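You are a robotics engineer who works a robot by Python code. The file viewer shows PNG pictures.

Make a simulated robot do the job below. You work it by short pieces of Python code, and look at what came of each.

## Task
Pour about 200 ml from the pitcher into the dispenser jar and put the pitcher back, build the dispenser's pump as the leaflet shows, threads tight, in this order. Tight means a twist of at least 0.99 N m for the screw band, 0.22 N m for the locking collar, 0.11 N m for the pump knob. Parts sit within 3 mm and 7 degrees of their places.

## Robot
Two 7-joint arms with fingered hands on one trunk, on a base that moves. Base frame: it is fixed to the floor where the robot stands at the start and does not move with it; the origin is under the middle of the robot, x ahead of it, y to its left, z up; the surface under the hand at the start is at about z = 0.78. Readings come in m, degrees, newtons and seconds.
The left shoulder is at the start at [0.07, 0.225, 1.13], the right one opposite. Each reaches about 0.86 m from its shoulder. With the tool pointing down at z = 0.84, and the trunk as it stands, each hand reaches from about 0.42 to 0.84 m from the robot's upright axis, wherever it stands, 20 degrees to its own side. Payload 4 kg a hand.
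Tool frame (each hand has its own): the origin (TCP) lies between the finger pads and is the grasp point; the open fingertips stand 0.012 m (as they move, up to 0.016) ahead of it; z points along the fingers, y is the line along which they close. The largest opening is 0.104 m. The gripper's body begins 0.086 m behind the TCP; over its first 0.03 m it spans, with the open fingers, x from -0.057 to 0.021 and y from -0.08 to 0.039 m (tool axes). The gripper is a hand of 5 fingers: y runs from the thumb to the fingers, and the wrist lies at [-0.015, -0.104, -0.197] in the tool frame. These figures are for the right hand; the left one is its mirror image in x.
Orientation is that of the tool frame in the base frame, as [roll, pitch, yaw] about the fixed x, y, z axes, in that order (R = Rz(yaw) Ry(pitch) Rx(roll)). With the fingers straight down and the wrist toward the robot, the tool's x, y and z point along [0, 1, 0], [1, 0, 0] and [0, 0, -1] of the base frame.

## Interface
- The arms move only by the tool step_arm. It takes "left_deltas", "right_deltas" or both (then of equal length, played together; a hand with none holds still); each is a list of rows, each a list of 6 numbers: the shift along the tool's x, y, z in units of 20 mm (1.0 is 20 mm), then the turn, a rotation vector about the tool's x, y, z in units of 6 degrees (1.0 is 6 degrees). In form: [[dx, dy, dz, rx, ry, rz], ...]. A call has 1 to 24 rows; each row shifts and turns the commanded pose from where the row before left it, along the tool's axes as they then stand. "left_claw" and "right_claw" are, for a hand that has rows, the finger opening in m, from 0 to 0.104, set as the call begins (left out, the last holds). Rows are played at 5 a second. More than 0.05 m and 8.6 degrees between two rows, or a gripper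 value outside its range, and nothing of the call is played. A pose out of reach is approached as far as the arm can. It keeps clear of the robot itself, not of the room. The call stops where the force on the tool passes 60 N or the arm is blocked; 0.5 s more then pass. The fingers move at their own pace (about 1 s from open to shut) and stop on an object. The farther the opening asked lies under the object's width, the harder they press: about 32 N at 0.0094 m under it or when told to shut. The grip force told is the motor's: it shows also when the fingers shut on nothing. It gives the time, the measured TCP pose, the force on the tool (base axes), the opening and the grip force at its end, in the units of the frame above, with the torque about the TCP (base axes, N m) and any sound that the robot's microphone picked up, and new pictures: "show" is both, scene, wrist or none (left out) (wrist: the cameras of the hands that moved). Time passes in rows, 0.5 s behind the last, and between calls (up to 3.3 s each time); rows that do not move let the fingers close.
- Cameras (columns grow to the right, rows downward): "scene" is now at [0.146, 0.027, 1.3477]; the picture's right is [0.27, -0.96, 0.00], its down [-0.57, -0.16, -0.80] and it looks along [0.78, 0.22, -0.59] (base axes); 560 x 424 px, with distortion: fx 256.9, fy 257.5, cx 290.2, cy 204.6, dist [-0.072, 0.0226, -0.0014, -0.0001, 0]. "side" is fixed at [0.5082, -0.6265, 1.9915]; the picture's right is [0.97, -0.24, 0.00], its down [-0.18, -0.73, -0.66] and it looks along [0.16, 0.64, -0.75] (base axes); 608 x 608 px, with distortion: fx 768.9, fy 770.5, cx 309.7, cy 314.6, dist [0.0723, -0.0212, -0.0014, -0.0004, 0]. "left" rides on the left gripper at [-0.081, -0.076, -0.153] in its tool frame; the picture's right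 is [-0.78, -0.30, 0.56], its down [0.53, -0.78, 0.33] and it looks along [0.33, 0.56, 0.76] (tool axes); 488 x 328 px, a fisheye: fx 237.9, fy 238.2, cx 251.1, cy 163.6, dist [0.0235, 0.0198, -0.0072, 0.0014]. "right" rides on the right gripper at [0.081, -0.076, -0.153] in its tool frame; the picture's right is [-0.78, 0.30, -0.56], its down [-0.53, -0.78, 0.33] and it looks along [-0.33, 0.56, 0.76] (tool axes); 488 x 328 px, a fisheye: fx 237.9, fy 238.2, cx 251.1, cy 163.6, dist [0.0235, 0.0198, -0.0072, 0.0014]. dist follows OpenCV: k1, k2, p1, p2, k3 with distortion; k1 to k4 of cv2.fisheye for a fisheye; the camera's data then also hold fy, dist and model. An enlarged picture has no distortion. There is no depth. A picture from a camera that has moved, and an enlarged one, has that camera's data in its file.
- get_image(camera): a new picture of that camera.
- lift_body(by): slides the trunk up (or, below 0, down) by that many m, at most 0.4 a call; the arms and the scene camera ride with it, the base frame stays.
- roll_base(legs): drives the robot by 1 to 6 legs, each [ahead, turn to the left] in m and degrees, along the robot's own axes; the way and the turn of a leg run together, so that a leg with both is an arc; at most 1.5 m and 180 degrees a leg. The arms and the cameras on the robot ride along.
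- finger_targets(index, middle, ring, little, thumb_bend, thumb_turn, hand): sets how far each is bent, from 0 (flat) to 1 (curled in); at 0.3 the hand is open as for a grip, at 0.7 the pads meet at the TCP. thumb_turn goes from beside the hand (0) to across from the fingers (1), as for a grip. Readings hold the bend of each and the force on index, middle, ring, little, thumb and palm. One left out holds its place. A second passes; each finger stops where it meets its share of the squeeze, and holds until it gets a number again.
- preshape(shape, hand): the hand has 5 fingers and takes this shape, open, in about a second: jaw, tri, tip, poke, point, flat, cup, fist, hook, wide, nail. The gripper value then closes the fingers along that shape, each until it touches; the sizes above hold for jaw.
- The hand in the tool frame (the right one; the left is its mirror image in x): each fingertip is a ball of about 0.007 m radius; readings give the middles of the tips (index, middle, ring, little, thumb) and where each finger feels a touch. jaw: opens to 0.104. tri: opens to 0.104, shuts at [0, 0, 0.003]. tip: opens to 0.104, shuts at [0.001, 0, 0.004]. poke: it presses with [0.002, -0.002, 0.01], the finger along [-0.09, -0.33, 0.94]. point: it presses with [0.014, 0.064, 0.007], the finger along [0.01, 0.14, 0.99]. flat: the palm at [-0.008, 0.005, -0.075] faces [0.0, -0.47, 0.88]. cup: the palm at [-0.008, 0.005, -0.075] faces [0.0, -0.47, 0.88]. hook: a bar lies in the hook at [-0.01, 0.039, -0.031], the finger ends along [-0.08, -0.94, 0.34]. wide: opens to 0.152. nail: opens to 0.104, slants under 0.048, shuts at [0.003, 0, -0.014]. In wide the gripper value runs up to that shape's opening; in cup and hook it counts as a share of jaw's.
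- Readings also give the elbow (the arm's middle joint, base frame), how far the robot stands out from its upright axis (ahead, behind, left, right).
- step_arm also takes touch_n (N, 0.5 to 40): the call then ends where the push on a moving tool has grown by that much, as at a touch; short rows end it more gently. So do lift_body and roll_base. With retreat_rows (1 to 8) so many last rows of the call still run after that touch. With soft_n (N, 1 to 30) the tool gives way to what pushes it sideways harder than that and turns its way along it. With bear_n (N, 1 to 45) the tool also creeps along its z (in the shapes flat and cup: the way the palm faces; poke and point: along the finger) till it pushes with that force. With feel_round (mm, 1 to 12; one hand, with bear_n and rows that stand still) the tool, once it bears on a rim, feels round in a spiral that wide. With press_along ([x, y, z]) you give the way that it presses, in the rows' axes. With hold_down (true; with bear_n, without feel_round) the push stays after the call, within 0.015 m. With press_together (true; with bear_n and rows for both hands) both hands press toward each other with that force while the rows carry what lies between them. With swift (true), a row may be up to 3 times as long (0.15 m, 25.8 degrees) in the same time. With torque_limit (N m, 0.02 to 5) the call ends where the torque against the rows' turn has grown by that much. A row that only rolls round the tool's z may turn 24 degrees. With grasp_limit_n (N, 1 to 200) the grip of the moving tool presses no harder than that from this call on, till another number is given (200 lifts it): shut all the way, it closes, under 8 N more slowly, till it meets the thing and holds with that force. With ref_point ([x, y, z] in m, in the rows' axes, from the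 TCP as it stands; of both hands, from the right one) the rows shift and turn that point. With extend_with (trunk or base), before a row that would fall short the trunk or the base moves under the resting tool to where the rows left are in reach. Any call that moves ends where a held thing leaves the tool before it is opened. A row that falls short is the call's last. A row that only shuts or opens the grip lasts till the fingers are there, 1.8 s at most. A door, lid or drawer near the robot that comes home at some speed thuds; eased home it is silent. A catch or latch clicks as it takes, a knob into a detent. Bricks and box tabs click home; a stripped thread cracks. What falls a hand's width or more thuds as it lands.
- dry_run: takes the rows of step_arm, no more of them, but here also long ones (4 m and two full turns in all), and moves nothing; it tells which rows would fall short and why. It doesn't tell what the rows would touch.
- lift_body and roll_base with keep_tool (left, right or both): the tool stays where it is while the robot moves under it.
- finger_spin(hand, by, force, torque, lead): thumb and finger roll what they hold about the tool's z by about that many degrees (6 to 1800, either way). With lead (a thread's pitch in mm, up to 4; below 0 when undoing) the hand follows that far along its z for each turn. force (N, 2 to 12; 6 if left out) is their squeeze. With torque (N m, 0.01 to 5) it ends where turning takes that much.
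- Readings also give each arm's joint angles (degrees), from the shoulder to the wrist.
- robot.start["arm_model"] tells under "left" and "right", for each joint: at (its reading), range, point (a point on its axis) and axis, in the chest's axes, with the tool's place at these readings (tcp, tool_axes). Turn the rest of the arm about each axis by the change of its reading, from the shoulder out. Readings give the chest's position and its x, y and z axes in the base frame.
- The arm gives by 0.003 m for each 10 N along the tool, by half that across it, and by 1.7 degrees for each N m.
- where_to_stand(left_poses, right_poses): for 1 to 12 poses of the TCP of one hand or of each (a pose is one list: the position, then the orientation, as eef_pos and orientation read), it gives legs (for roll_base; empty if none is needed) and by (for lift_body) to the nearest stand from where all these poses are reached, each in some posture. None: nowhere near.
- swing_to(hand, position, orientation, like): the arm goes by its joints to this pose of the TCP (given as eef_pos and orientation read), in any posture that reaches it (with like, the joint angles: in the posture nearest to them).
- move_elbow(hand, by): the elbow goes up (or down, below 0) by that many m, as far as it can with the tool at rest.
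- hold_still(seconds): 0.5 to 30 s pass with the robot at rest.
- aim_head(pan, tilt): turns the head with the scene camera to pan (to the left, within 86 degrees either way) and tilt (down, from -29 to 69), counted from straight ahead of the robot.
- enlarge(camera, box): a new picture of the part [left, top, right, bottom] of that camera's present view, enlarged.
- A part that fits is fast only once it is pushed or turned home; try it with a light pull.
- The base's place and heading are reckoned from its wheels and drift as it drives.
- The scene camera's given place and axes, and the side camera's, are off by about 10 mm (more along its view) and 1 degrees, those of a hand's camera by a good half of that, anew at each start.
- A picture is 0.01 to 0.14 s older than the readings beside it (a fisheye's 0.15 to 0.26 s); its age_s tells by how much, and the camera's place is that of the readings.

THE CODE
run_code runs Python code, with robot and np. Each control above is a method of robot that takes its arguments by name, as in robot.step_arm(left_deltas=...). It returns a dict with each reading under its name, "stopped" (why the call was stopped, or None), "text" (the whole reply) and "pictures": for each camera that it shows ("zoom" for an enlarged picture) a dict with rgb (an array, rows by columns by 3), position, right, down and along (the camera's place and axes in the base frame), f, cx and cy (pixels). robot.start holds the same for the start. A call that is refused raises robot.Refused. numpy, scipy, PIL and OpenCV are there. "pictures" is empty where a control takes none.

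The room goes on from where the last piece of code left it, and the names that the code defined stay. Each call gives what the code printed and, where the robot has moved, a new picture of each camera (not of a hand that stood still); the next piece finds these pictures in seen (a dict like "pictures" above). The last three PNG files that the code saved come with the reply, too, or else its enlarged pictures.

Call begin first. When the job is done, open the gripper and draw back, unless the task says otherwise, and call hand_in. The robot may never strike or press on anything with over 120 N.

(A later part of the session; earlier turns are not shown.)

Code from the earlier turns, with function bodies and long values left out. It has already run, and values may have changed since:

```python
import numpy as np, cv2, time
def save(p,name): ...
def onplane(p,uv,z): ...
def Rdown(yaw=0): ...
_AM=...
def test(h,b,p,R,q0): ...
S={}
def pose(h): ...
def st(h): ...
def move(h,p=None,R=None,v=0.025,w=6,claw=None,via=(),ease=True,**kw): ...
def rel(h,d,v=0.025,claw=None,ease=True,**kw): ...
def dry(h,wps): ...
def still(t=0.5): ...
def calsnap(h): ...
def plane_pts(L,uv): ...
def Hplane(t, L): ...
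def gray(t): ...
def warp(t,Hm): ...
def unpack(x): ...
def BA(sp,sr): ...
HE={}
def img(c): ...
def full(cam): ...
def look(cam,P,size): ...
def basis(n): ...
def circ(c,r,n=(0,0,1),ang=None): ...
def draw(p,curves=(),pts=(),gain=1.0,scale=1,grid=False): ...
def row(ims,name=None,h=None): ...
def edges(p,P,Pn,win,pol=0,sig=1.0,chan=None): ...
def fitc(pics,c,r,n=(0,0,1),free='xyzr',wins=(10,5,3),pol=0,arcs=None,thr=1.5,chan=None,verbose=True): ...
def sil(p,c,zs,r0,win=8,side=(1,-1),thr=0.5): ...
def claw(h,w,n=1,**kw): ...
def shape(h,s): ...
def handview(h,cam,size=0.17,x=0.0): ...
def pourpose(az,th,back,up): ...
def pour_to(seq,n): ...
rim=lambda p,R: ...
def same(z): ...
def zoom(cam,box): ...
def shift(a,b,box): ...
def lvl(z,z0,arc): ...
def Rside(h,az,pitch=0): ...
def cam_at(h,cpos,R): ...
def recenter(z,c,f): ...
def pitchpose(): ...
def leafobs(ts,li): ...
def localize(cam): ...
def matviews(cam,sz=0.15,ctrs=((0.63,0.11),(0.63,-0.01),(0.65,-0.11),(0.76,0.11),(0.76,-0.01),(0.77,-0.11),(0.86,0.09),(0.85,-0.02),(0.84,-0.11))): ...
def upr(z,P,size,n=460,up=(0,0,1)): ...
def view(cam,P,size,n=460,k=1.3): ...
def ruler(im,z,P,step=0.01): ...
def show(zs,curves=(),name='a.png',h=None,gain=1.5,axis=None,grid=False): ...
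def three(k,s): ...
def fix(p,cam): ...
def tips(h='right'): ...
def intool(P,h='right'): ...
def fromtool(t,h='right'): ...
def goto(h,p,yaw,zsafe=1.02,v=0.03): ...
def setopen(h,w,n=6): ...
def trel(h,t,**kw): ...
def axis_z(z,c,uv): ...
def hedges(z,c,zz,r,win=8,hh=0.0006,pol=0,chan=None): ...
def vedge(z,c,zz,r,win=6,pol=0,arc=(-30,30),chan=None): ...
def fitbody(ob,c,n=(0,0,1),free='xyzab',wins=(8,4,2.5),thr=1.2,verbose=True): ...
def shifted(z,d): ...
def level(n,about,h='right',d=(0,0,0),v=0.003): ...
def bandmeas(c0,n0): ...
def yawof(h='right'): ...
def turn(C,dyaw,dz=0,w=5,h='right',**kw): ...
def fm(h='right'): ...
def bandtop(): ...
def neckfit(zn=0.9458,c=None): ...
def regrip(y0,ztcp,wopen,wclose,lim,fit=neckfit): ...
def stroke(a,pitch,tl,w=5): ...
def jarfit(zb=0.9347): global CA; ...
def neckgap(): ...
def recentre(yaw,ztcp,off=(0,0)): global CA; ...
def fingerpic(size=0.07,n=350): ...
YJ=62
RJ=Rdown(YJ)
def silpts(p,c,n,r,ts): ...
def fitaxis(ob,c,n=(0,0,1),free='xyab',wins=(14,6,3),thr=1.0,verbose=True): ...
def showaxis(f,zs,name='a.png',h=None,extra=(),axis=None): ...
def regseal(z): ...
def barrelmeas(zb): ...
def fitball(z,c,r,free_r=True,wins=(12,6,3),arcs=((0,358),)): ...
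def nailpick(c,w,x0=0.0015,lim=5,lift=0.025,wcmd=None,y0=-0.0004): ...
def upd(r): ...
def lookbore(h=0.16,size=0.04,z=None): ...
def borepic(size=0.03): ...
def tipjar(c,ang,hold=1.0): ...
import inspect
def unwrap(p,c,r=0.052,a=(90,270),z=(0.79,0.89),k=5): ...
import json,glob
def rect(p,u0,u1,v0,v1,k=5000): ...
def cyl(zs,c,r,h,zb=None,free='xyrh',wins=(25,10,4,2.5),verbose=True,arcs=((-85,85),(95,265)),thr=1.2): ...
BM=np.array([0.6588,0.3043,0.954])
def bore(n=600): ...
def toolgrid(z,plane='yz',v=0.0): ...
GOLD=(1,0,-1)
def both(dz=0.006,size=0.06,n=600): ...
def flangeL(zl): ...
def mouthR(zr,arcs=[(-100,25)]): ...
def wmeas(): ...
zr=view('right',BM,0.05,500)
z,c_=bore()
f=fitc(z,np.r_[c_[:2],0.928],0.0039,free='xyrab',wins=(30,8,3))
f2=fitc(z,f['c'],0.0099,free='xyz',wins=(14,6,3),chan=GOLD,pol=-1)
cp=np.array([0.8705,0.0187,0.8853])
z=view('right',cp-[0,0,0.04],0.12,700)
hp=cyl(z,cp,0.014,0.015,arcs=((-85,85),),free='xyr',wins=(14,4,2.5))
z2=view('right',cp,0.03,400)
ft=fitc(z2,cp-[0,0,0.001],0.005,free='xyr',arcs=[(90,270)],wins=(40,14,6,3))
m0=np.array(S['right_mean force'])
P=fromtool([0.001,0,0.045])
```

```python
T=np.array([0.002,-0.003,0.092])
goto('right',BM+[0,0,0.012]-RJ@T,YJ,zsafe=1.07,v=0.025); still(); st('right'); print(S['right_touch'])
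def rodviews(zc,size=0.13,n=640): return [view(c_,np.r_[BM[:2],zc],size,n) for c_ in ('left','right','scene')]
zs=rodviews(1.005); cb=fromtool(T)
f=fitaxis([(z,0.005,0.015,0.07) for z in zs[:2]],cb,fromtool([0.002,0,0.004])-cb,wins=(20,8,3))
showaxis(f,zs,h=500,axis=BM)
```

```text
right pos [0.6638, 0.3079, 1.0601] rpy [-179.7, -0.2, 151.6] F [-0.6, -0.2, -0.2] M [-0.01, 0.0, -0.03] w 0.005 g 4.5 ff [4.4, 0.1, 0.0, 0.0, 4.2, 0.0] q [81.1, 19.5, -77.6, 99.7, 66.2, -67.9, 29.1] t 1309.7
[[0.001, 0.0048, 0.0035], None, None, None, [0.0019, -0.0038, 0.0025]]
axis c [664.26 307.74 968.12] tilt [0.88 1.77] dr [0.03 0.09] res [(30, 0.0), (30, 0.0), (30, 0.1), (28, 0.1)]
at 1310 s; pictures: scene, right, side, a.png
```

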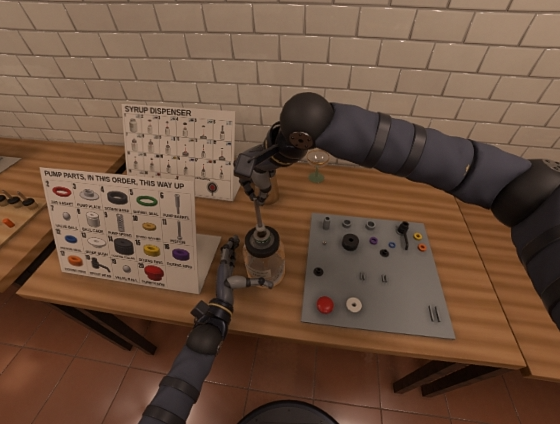

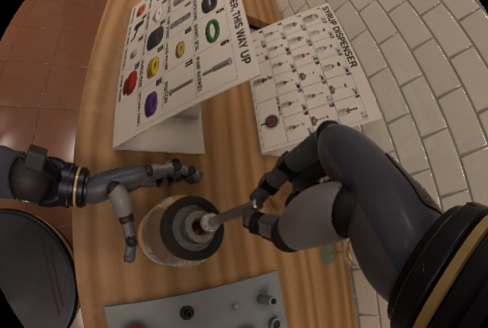

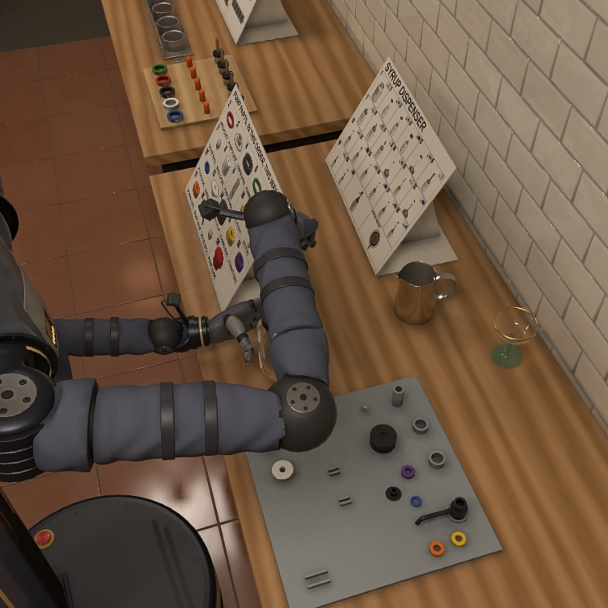

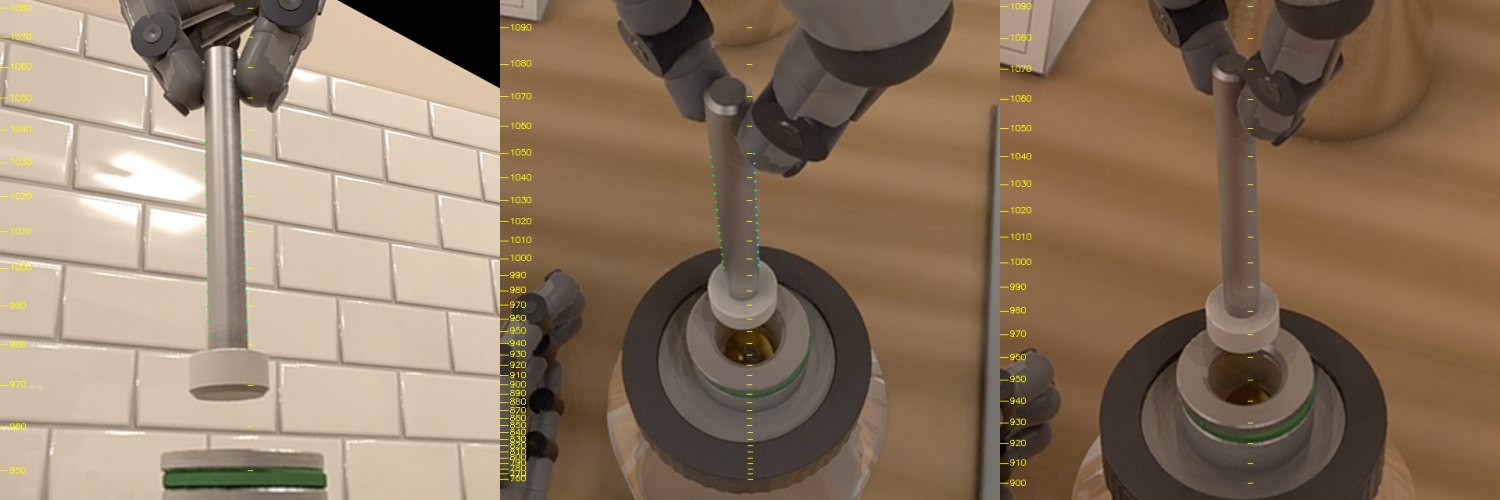

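```python
def regL(zl):
    o,r,l=hedges(zl,BM,0.952,0.019,win=0.003*zl['f']/0.19,hh=0.0004); zt=vedge(zl,BM+o*l,0.954,0.0185,win=0.002*zl['f']/0.19,arc=(-25,25),pol=0)
    d=-o*l+[0,0,0.954-zt]; print('regL',np.round(d*1000,2),'r %.1f'%(r*1000),end='; '); return shifted(zl,d)
def regR(zr,arcs=[(-100,100)]):
    k=zr['f']/np.linalg.norm(zr['position']-BM)
    f=fitc(zr,BM-[0,0,0.0006],0.019,free='xy',wins=(0.003*k,0.001*k,3),pol=-1,arcs=arcs,verbose=False)
    f2=fitc(zr,np.r_[f['c'][:2],0.954],0.012,free='xy',wins=(0.0008*k,3,2),arcs=arcs,verbose=False)
    d=BM-f2['c']; print('regR',np.round(d*1000,2),'(flange',np.round((f['c']-f2['c'])[:2]*1000,2),f2['inl'],')',end='; '); return shifted(zr,d)
level(f['n'],f['c'],d=np.r_[BM[:2]-f['c'][:2],-0.008]); still()
def pmeas(c0):
    zl=regL(view('left',BM+[0,0,0.04],0.11,800)); zr=regR(view('right',BM+[0,0,0.04],0.10,800))
    zb=vedge(zl,c0,c0[2],0.0092,win=20,arc=(-35,35),pol=0); c=np.r_[c0[:2],zb]
    f=fitaxis([(zl,0.005,0.015,0.075),(zr,0.005,0.02,0.06)],c,wins=(20,8,3))
    fh=fitc(zr,c+[0,0,0.001],0.0099,free='xy',arcs=[(-80,80)],wins=(12,5,3),pol=-1)
    o,r,l=hedges(zl,BM,zb+0.005,0.0099,win=16); print('bottom',zb,'head-mouth',(fh['c']-BM)*1000,'lat left %.2f right %.2f r %.2f'%(o*1000,(fh['c']-BM)@l*1000,r*1000))
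    showaxis(f,[zl,zr],h=600,axis=BM,extra=[fh['P'][::3],circ(BM,0.012)]); return f,fh,o,zb
f,fh,o,zb=pmeas(BM+[0,0,0.0055])
```

```text
regL [-0.6  -1.63  0.21] r 19.2; regR [0.54 0.37 0.  ] (flange [-0.04 -0.  ] 95 ); axis c [656.85 303.56 961.7 ] tilt [-0.  -0.1] dr [0.01 0.  ] res [(30, 0.0), (30, 0.0), (30, 0.5), (30, 0.4)]
circle c [0.6596 0.3044 0.9627] r 9.90 tilt [0. 0.] inl 63/67 med 0.28
bottom 0.9616961604860893 head-mouth [0.7801 0.0854 8.6962] lat left 1.41 right -0.34 r 10.03
at 1312 s; pictures: scene, right, side, a.png
```

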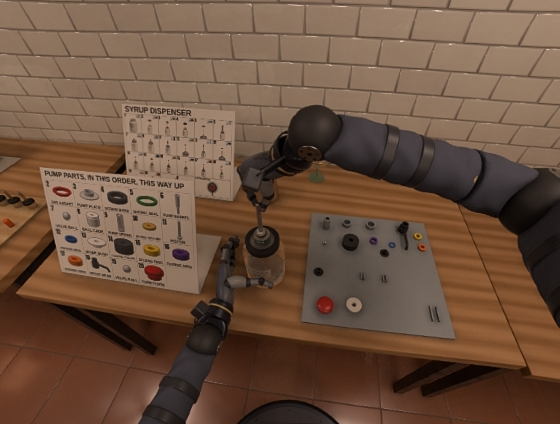

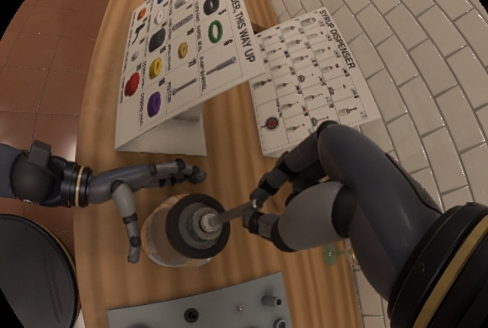

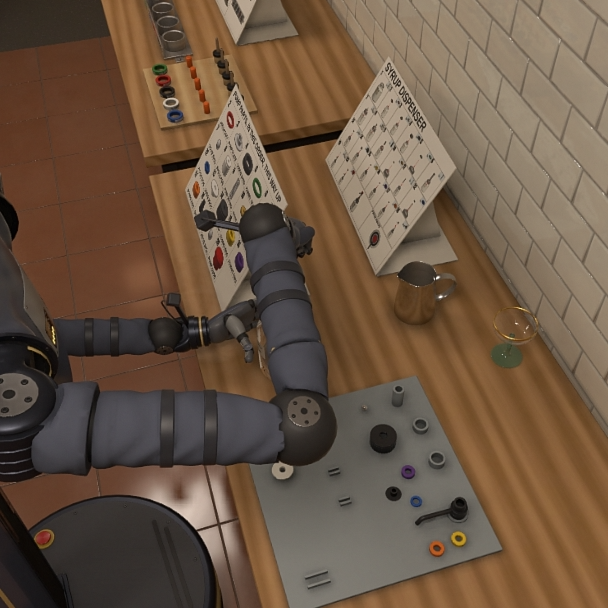

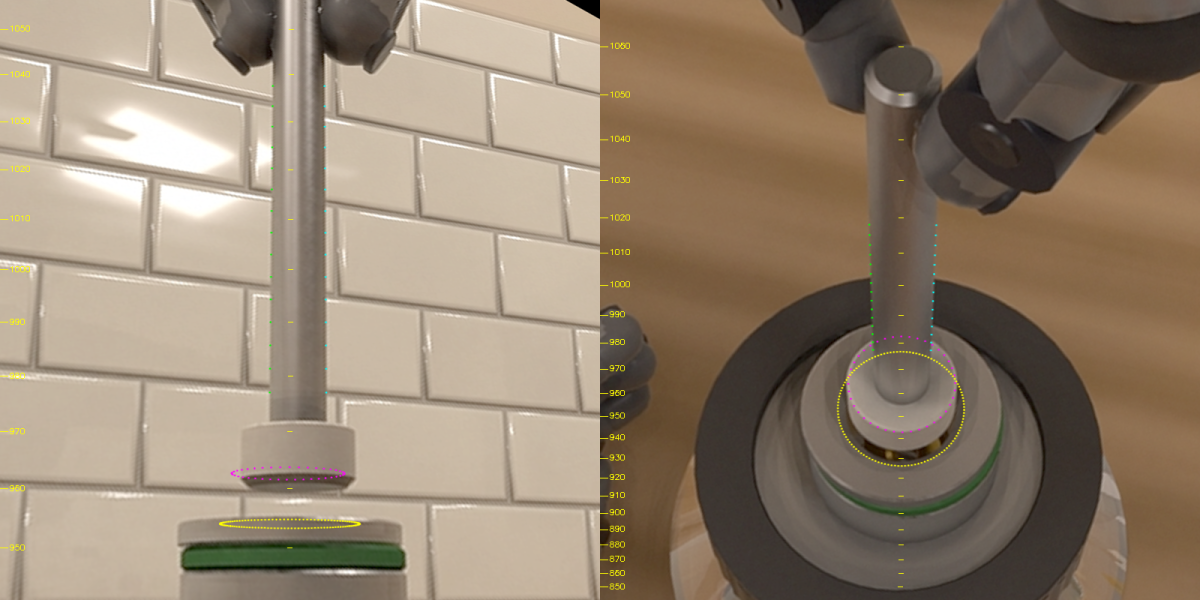

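```python
st('right'); PO=pose('right')[0][2]-0.9603; print(PO)
rel('right',[0.0018,0.0007,-0.003],v=0.002); still()
f,fh,o,zb=pmeas(BM+[0,0,0.0045])
rel('right',np.r_[BM[:2]-f['c'][:2],0]); still(1); m0=np.array(S['right_mean force']); print(m0)
rel('right',[0,0,-0.016],v=0.001,ease=False,touch_n=1.5); still(1); st('right'); print(np.array(S['right_mean force'])-m0,pose('right')[0][2]-PO)
def pview():
    zl=regL(view('left',BM+[0,0,0.045],0.12,700)); zr=view('right',BM,0.05,700); show([zl,zr],axis=BM)
pview()
```

```text
right pos [0.6574, 0.3012, 1.0533] rpy [178.2, -0.5, 151.6] F [-0.4, -0.1, 0.2] M [-0.01, -0.02, 0.02] w 0.0051 g 4.4 ff [4.0, 0.0, 0.0, 0.0, 4.1, 0.0] q [79.3, 21.8, -77.7, 103.4, 63.5, -66.0, 30.9] t 1312.0
0.09299999999999986
regL [-0.64 -1.75 -0.8 ] r 19.2; regR [ 1.21 -0.28  0.  ] (flange [-0.04 -0.01] 89 ); axis c [657.99 304.5  957.41] tilt [ 0.26 -0.48] dr [ 0.   -0.02] res [(29, 0.0), (30, 0.0), (30, 0.3), (30, 0.5)]
circle c [0.6577 0.3044 0.9584] r 9.90 tilt [0. 0.] inl 79/81 med 0.24
bottom 0.9574127404554212 head-mouth [-1.0716  0.1188  4.4127] lat left 0.16 right 0.25 r 9.93
[-0.19 -0.14  0.12]
right pos [0.6599, 0.3026, 1.0337] rpy [178.2, -0.5, 151.6] F [1.5, 0.3, -0.7] M [0.02, 0.03, 0.0] w 0.0052 g 4.3 ff [4.4, 0.0, 0.0, 0.0, 4.0, 0.1] q [79.0, 22.0, -79.8, 102.7, 62.7, -63.7, 31.0] t 1320.0
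[ 0.31  0.01 -0.46] 0.9407000000000002
regL [-0.62 -1.7   0.12] r 19.1;
at 1320 s; pictures: scene, right, side, a.png
```

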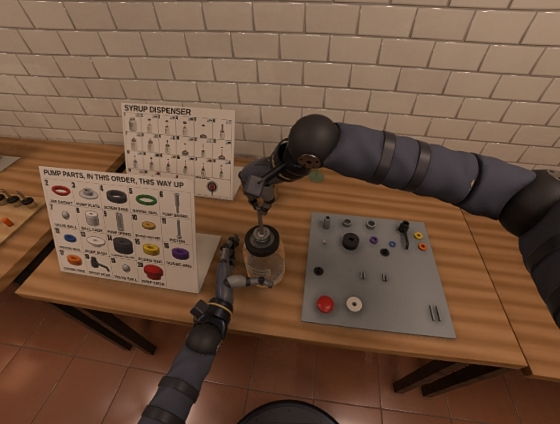

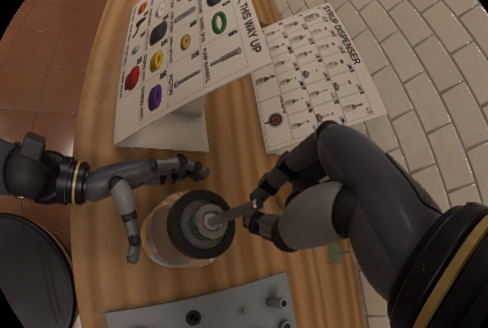

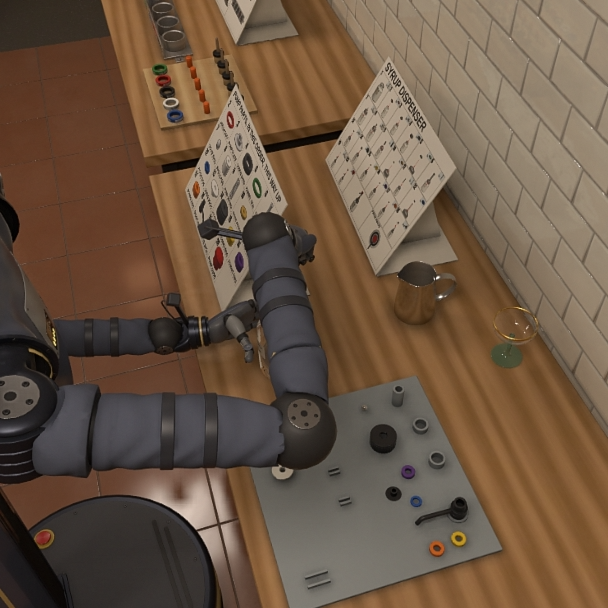

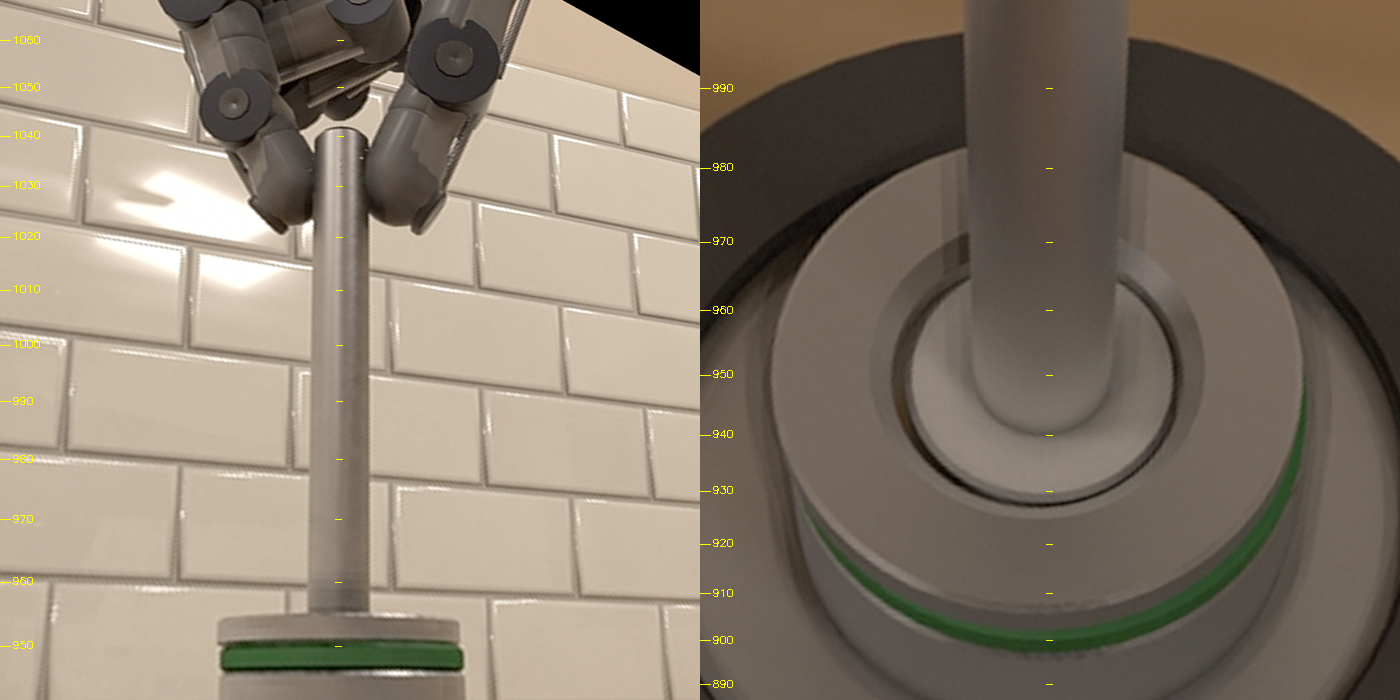

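```python
m0=np.array(S['right_mean force'])*0.5+m0*0.5; zb=0.9415
for i in range(9):
    rel('right',[0,0,-0.001],v=0.001,ease=False); still(0.8); zb-=0.001
    F=np.array(S['right_mean force'])-m0; print(round(zb,4),round(pose('right')[0][2]-PO,4),F,S['right_finger forces'][0])
    if F[2]>2.5: break
pview()
```

```text
0.9405 0.9401 [ 0.415  0.085 -0.05 ] 4.1
0.9395 0.9386 [-0.125  0.215 -0.31 ] 4.1
0.9385 0.9386 [-0.035 -0.255 -0.18 ] 4.1
0.9375 0.9364 [ 0.065  0.165 -0.02 ] 4.2
0.9365 0.9356 [ 0.075  0.355 -0.35 ] 4.1
0.9355 0.9351 [0.045 0.085 0.01 ] 4.2
0.9345 0.9331 [ 0.045  0.125 -0.31 ] 4.3
0.9335 0.9325 [-0.025 -0.075 -0.03 ] 4.2
0.9325 0.9325 [ 0.215  0.415 -0.24 ] 4.2
regL [-0.6  -1.64  0.14] r 19.2;
at 1331 s; pictures: scene, right, side, a.png
```

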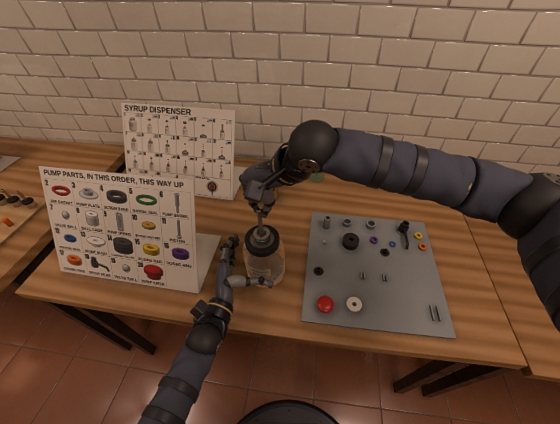

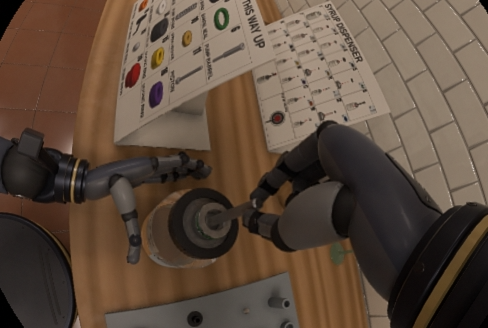

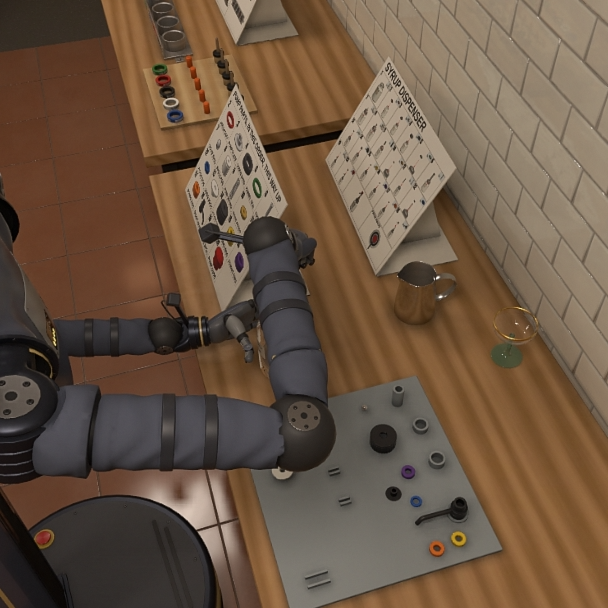

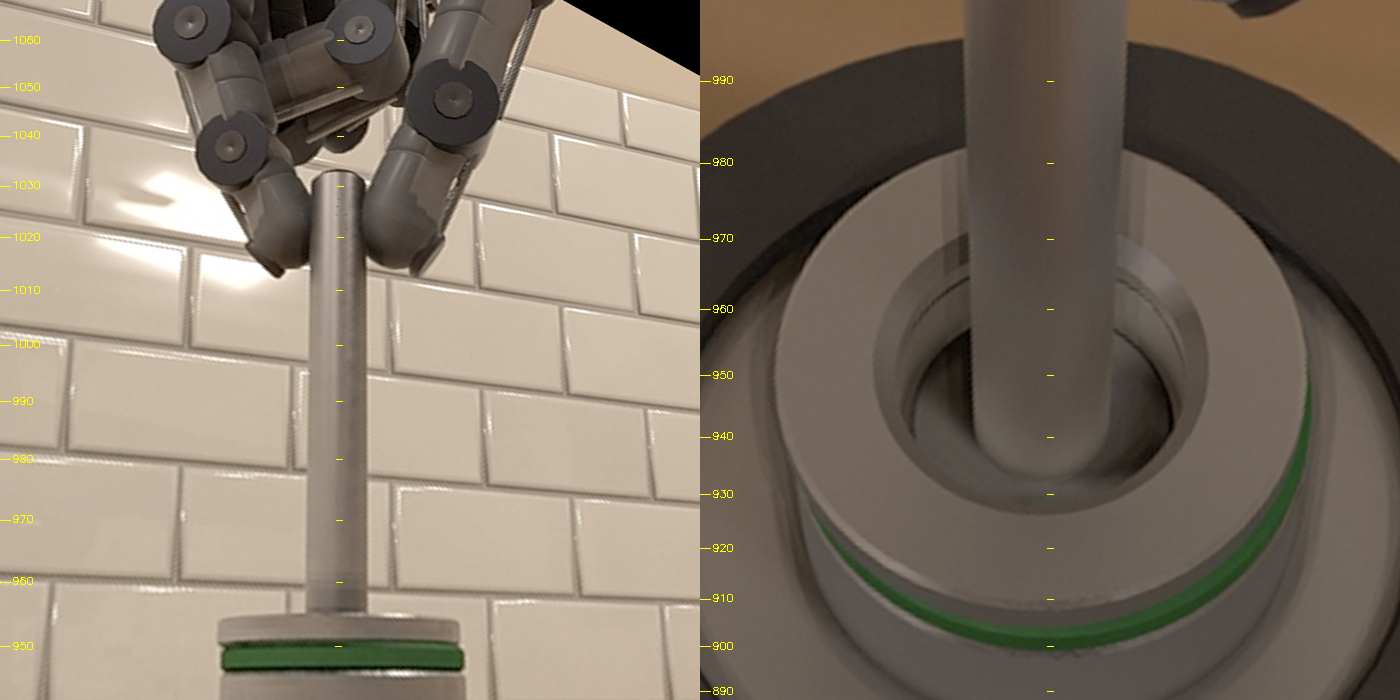

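```python
rel('right',[0,0,0.034],v=0.003,touch_n=3); still(); pP,RP=pose('right'); st('right')
pv=BM+[0,0,0.2]-RP@HE['right'][0]; print(pv)
move('right',pv,RP,via=[(np.r_[pv[:2],pP[2]],RP)],v=0.015); still()
z,c_=bore(); f=fitc(z,np.r_[c_[:2],0.928],0.0039,free='xyr',wins=(30,8,3)); f2=fitc(z,f['c'],0.0099,free='xyz',wins=(14,6,3),chan=GOLD,pol=-1)
row([draw(z,[f['P'][::4],f2['P'][::4]],gain=2.2)],'a.png')
```

```text
right pos [0.6607, 0.3025, 1.0598] rpy [178.2, -0.5, 151.6] F [-0.6, -1.1, -0.4] M [0.0, -0.01, 0.02] w 0.0055 g 4.1 ff [4.2, 0.1, 0.1, 0.0, 4.0, 0.0] q [81.1, 21.7, -77.8, 102.7, 65.3, -66.0, 30.6] t 1334.7
[0.7737 0.3376 1.0008]
circle c [0.6578 0.3055 0.954 ] r 12.00 tilt [0. 0.] inl 175/180 med 0.59
circle c [0.6579 0.3054 0.928 ] r 2.46 tilt [0. 0.] inl 175/180 med 0.25
circle c [0.6584 0.3052 0.9271] r 9.90 tilt [0. 0.] inl 101/141 med 0.53
at 1339 s; pictures: scene, right, side, a.png
```

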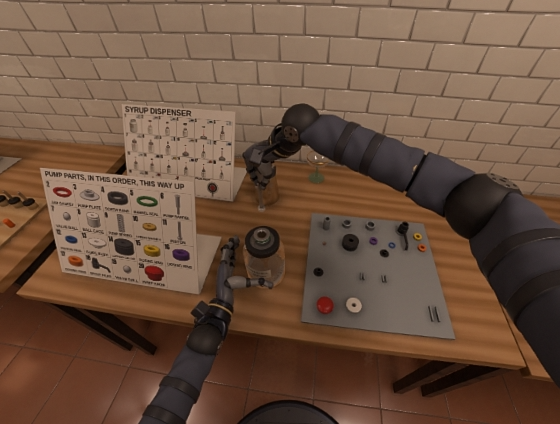

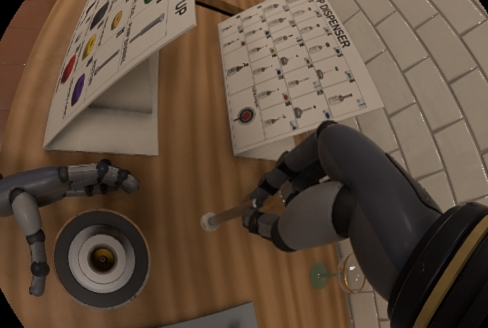

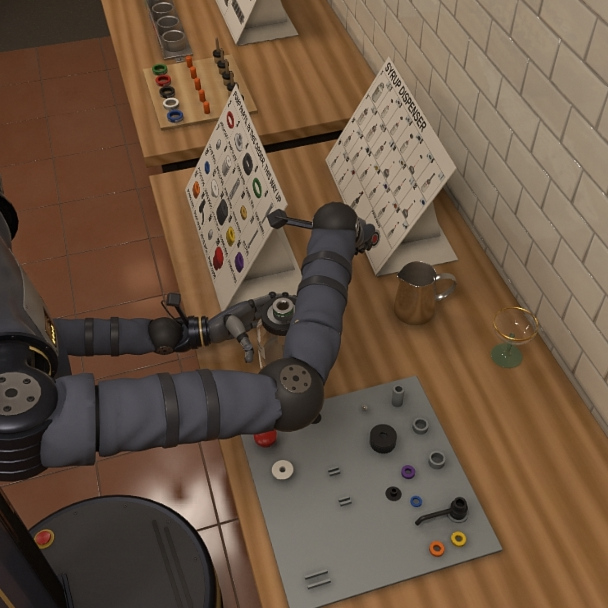

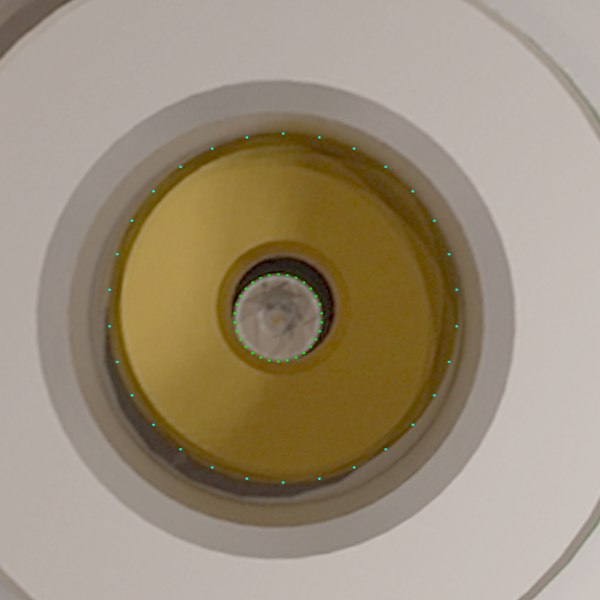

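```python
move('right',pP+[0,0,-0.006],RP,via=[(np.r_[pv[:2],pP[2]],RP),(pP,RP)],v=0.015); still()
f,fh,o,zb=pmeas(BM+[0,0,0.008]); st('right')
```

```text
HEARD: thud
STOPPED: stopped in row 17 (right hand): the held thing left the tool; the commanded pose is now the measured one
regL [-0.56 -1.54  0.26] r 19.1; regR [ 0.22 -0.42  0.  ] (flange [-0.04 -0.02] 89 ); <string>:5: RuntimeWarning: invalid value encountered in sqrt
axis c [655.21 305.27 959.68] tilt [ 5.04 -1.87] dr [ 2.83 -0.  ] res [(18, 0.6), (13, 0.4), (3, 0.2)]
circle c [0.6586 0.3045 0.9607] r 9.90 tilt [0. 0.] inl 12/13 med 0.22
bottom 0.9596809921181689 head-mouth [-0.2043  0.2173  6.681 ] lat left -1.05 right -0.14 r 10.29
right pos [0.6613, 0.3017, 1.0545] rpy [178.3, -0.6, 151.7] F [0.1, 0.1, -0.4] M [0.0, -0.01, 0.02] w 0.0001 g 9.9 ff [0.0, 0.0, 0.0, 0.0, 0.0, 0.0] q [79.8, 21.8, -78.0, 102.6, 64.4, -65.5, 30.3] t 1343.6
at 1344 s; pictures: scene, right, side, a.png
```

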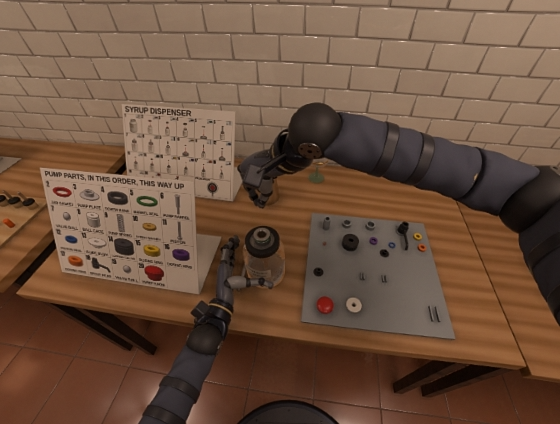

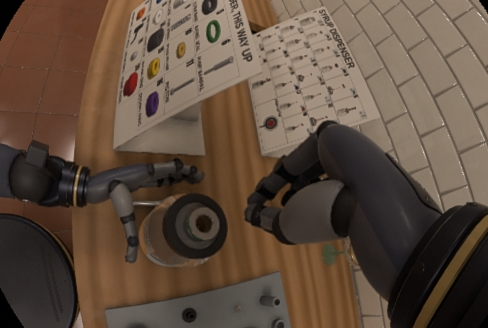

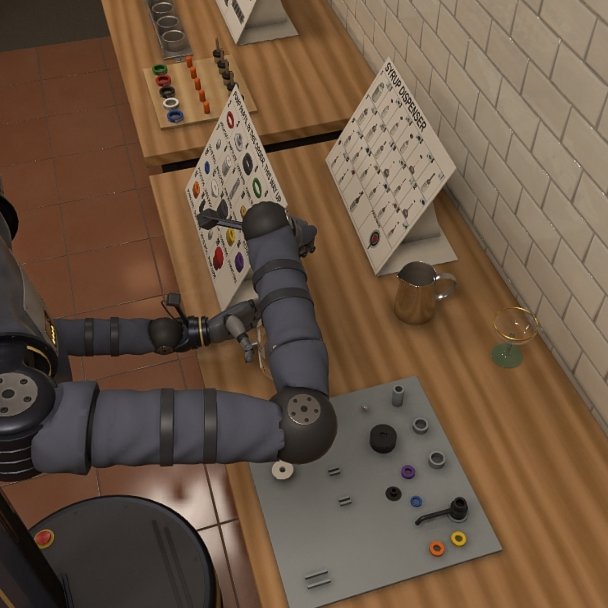

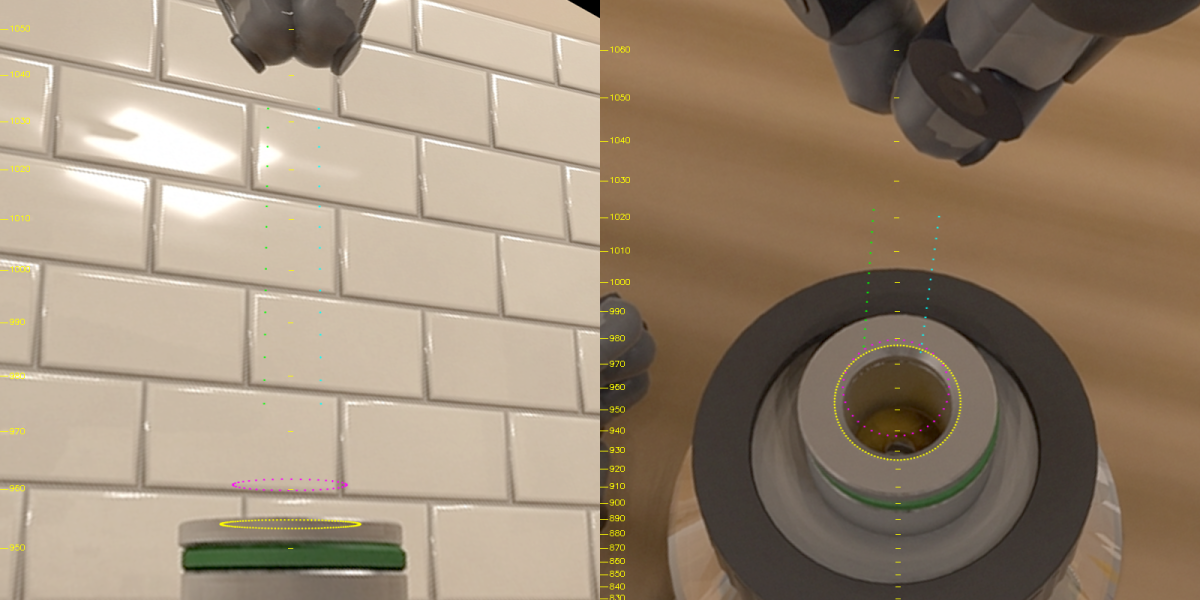

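```python
st('left')
a=zoom('right',[100,150,220,270]); 
zs=[upr(look('right',(0.61,0.33,0.785),0.22),(0.61,0.33,0.785),0.2,520,up=(1,0,0)),view('scene',(0.62,0.33,0.80),0.22,520),view('side',(0.62,0.33,0.80),0.25,520)]
show(zs,grid=True)
save(cv2.resize(draw(full('left'),gain=1.5),None,fx=2,fy=2,interpolation=cv2.INTER_CUBIC),'b.png')
```

```text
left pos [0.6502, 0.3235, 0.8622] rpy [108.6, 89.8, 66.7] F [0.4, -1.1, 0.3] M [0.03, -0.01, -0.01] w 0.1521 g 0.0 ff [0.1, 0.0, 0.0, 0.0, 0.0, 0.1] q [-14.3, 4.9, -13.1, 94.2, -5.9, 10.9, 97.0] t 1343.6
at 1344 s; pictures: a.png, b.png
```

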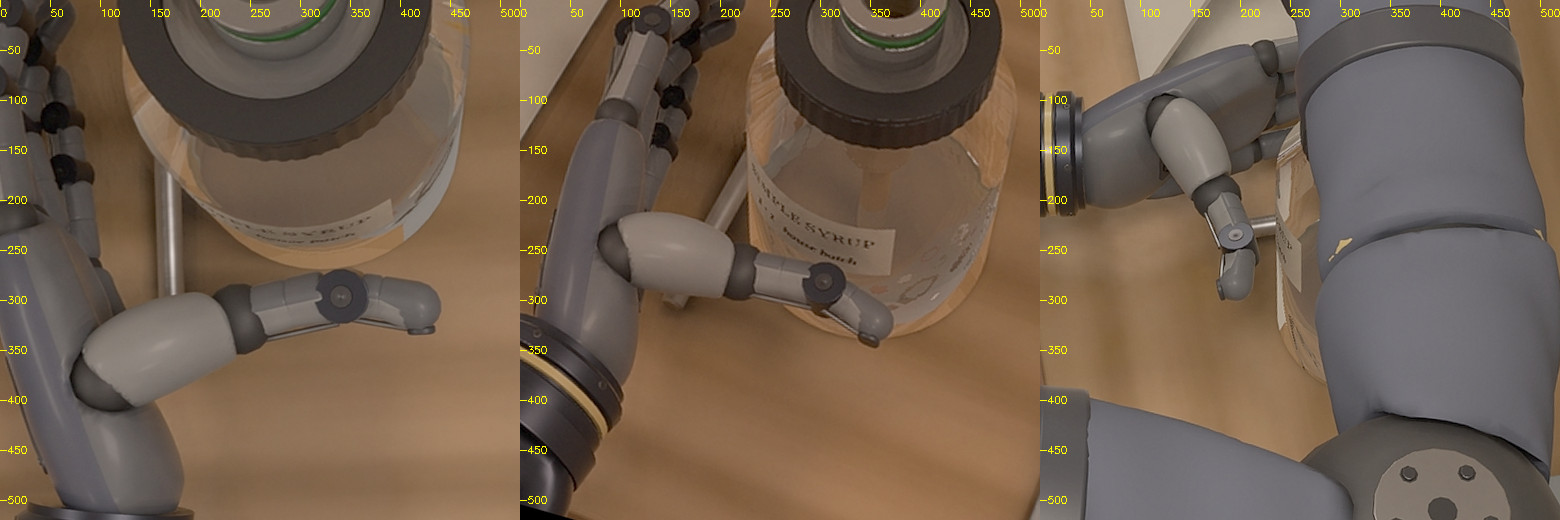

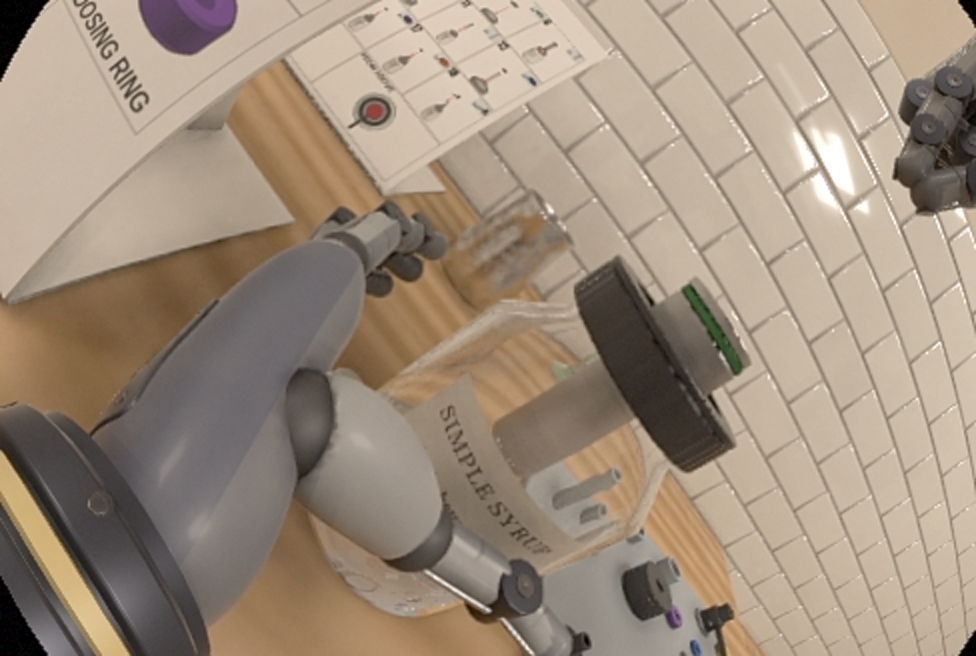

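```python
import re
fs=sorted(glob.glob('pics/*_right.json'),key=lambda n:int(re.findall(r'\d+',n)[0]))[-22:]
ims=[]
for n in fs:
    j=json.load(open(n)); im=cv2.imread(n.replace('.json','.png'))[...,::-1][170:245,215:290]
    im=cv2.resize((255*(im/255.)**(1/1.7)).astype(np.uint8),None,fx=3,fy=3,interpolation=cv2.INTER_LANCZOS4).copy(); cv2.putText(im,n[5:9]+' %.3f'%j['position'][2],(2,12),0,0.45,(255,255,0),1); ims.append(im)
print(j.keys())
ims=ims[-18:]
save(np.vstack([np.hstack(ims[i:i+6]) for i in (0,6,12)]),'a.png')
sc=full('scene')
print([np.round(onplane(sc,uv,0.777),3) for uv in ((50,300),(150,319),(300,340),(450,358))])
```

```text
dict_keys(['position', 'right', 'down', 'along', 'f', 'cx', 'cy', 'fy', 'dist', 'model', 'age_s'])
[array([0.454, 0.857, 0.777]), array([0.47 , 0.561, 0.777]), array([0.499, 0.183, 0.777]), array([ 0.521, -0.164,  0.777])]
at 1344 s; pictures: a.png
```

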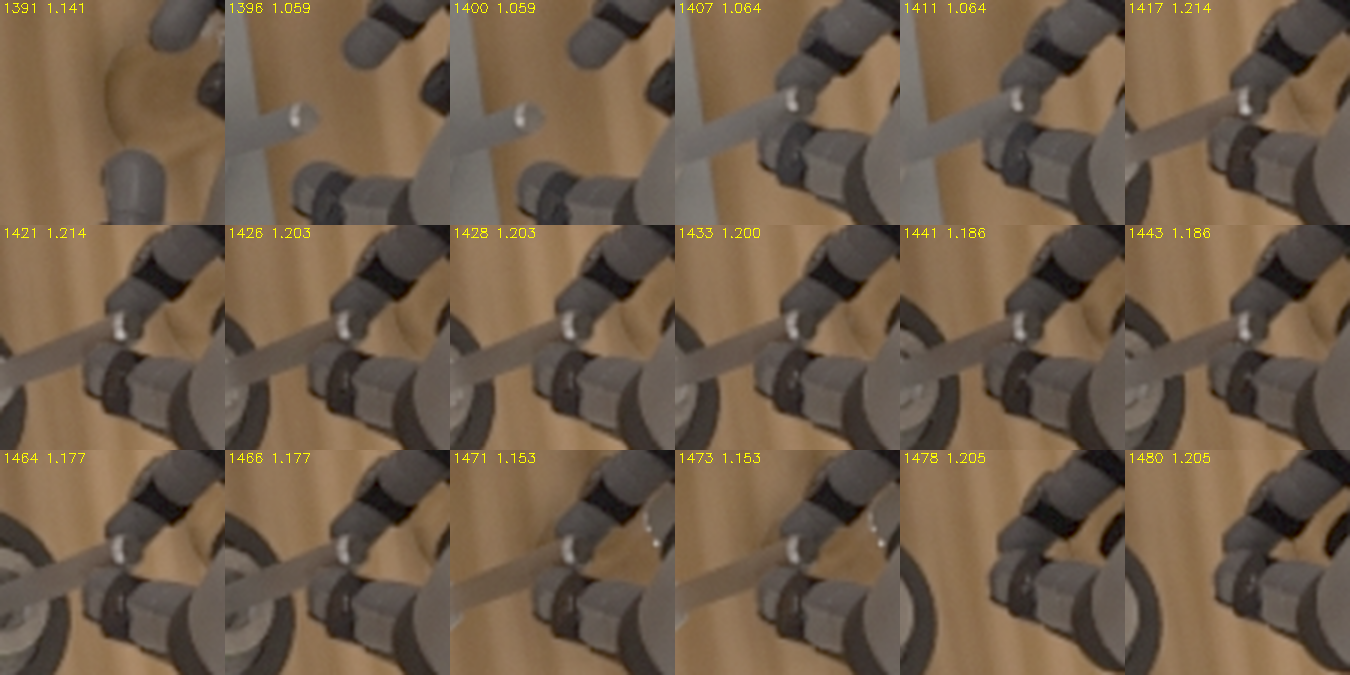

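```python
print(Rside('left',0,50)); pL0,RL0=pose('left'); qL0=list(S['left_joint angles'])
claw('right',0.03,3); move('right',[0.80,0.20,1.06],Rdown(40))
rel('left',[0,0,0.03],v=0.004,touch_n=3); r=rel('left',[0,0,0.13],v=0.015)
print(dry('left',[([0.54,0.35,1.02],RL0),([0.52,0.36,0.95],Rside('left',0,50)),([0.595,0.361,0.788],Rside('left',0,50))]))
```

```text
[[-0.766  -0.      0.6428]
 [ 0.      1.      0.    ]
 [-0.6428  0.     -0.766 ]]
left hand would fall short: row 4, 5, 6, 7, 8 (row 4: joint 4 at its end (1 is at the shoulder); short by 0.009 m and 9.0 degrees; another posture of the arm reaches the last pose; with extend_with the robot looks for a place from which the rows are in reach)
left fingertips at the last pose, as now bent (base frame): [[0.59, 0.443, 0.804], [0.579, 0.443, 0.792], [0.564, 0.443, 0.785], [0.536, 0.437, 0.788], [0.586, 0.276, 0.8]]
at 1352 s; pictures: scene, right, left, side
```

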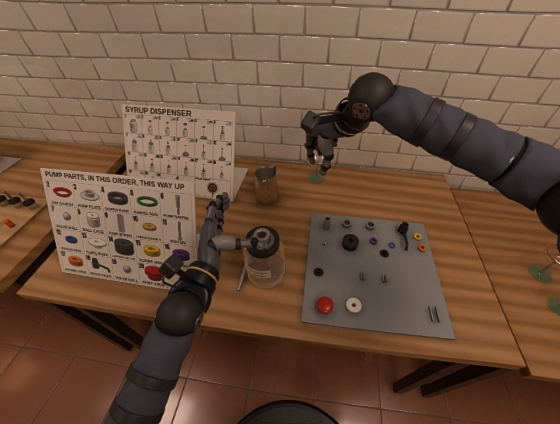

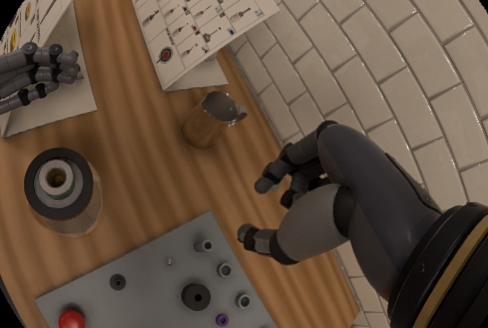

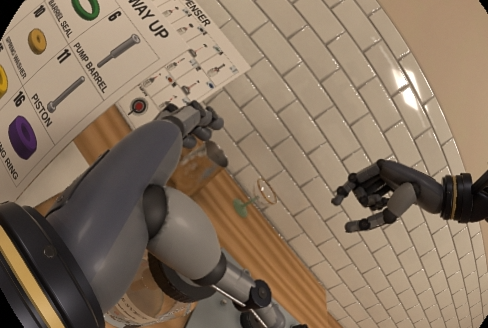

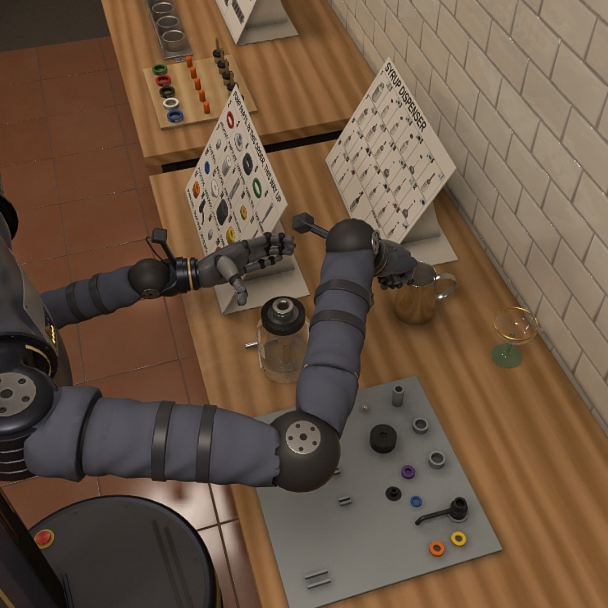

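```python
st('left'); st('right')
zs=[view('scene',(0.63,0.36,0.785),0.16,520),view('side',(0.63,0.36,0.785),0.18,520),view('left',(0.62,0.36,0.785),0.2,520)]
show(zs,grid=True)
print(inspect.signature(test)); print(_AM['left']['rg'].tolist(),_AM['right']['rg'].tolist(),S['chest position'])
```

```text
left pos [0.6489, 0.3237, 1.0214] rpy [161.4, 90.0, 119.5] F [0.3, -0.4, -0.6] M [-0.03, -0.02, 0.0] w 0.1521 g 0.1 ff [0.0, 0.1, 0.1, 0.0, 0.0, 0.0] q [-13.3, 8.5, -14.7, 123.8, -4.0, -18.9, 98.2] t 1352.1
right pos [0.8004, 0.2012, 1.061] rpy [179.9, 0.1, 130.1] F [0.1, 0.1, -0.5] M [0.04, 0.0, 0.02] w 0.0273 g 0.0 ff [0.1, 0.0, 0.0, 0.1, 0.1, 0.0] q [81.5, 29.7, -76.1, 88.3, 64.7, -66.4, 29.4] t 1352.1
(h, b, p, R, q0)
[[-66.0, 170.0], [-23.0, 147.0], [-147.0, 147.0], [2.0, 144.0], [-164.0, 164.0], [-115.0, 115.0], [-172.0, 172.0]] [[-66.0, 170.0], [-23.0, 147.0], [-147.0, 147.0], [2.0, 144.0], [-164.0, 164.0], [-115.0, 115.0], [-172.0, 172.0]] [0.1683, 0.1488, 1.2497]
at 1352 s; pictures: a.png
```

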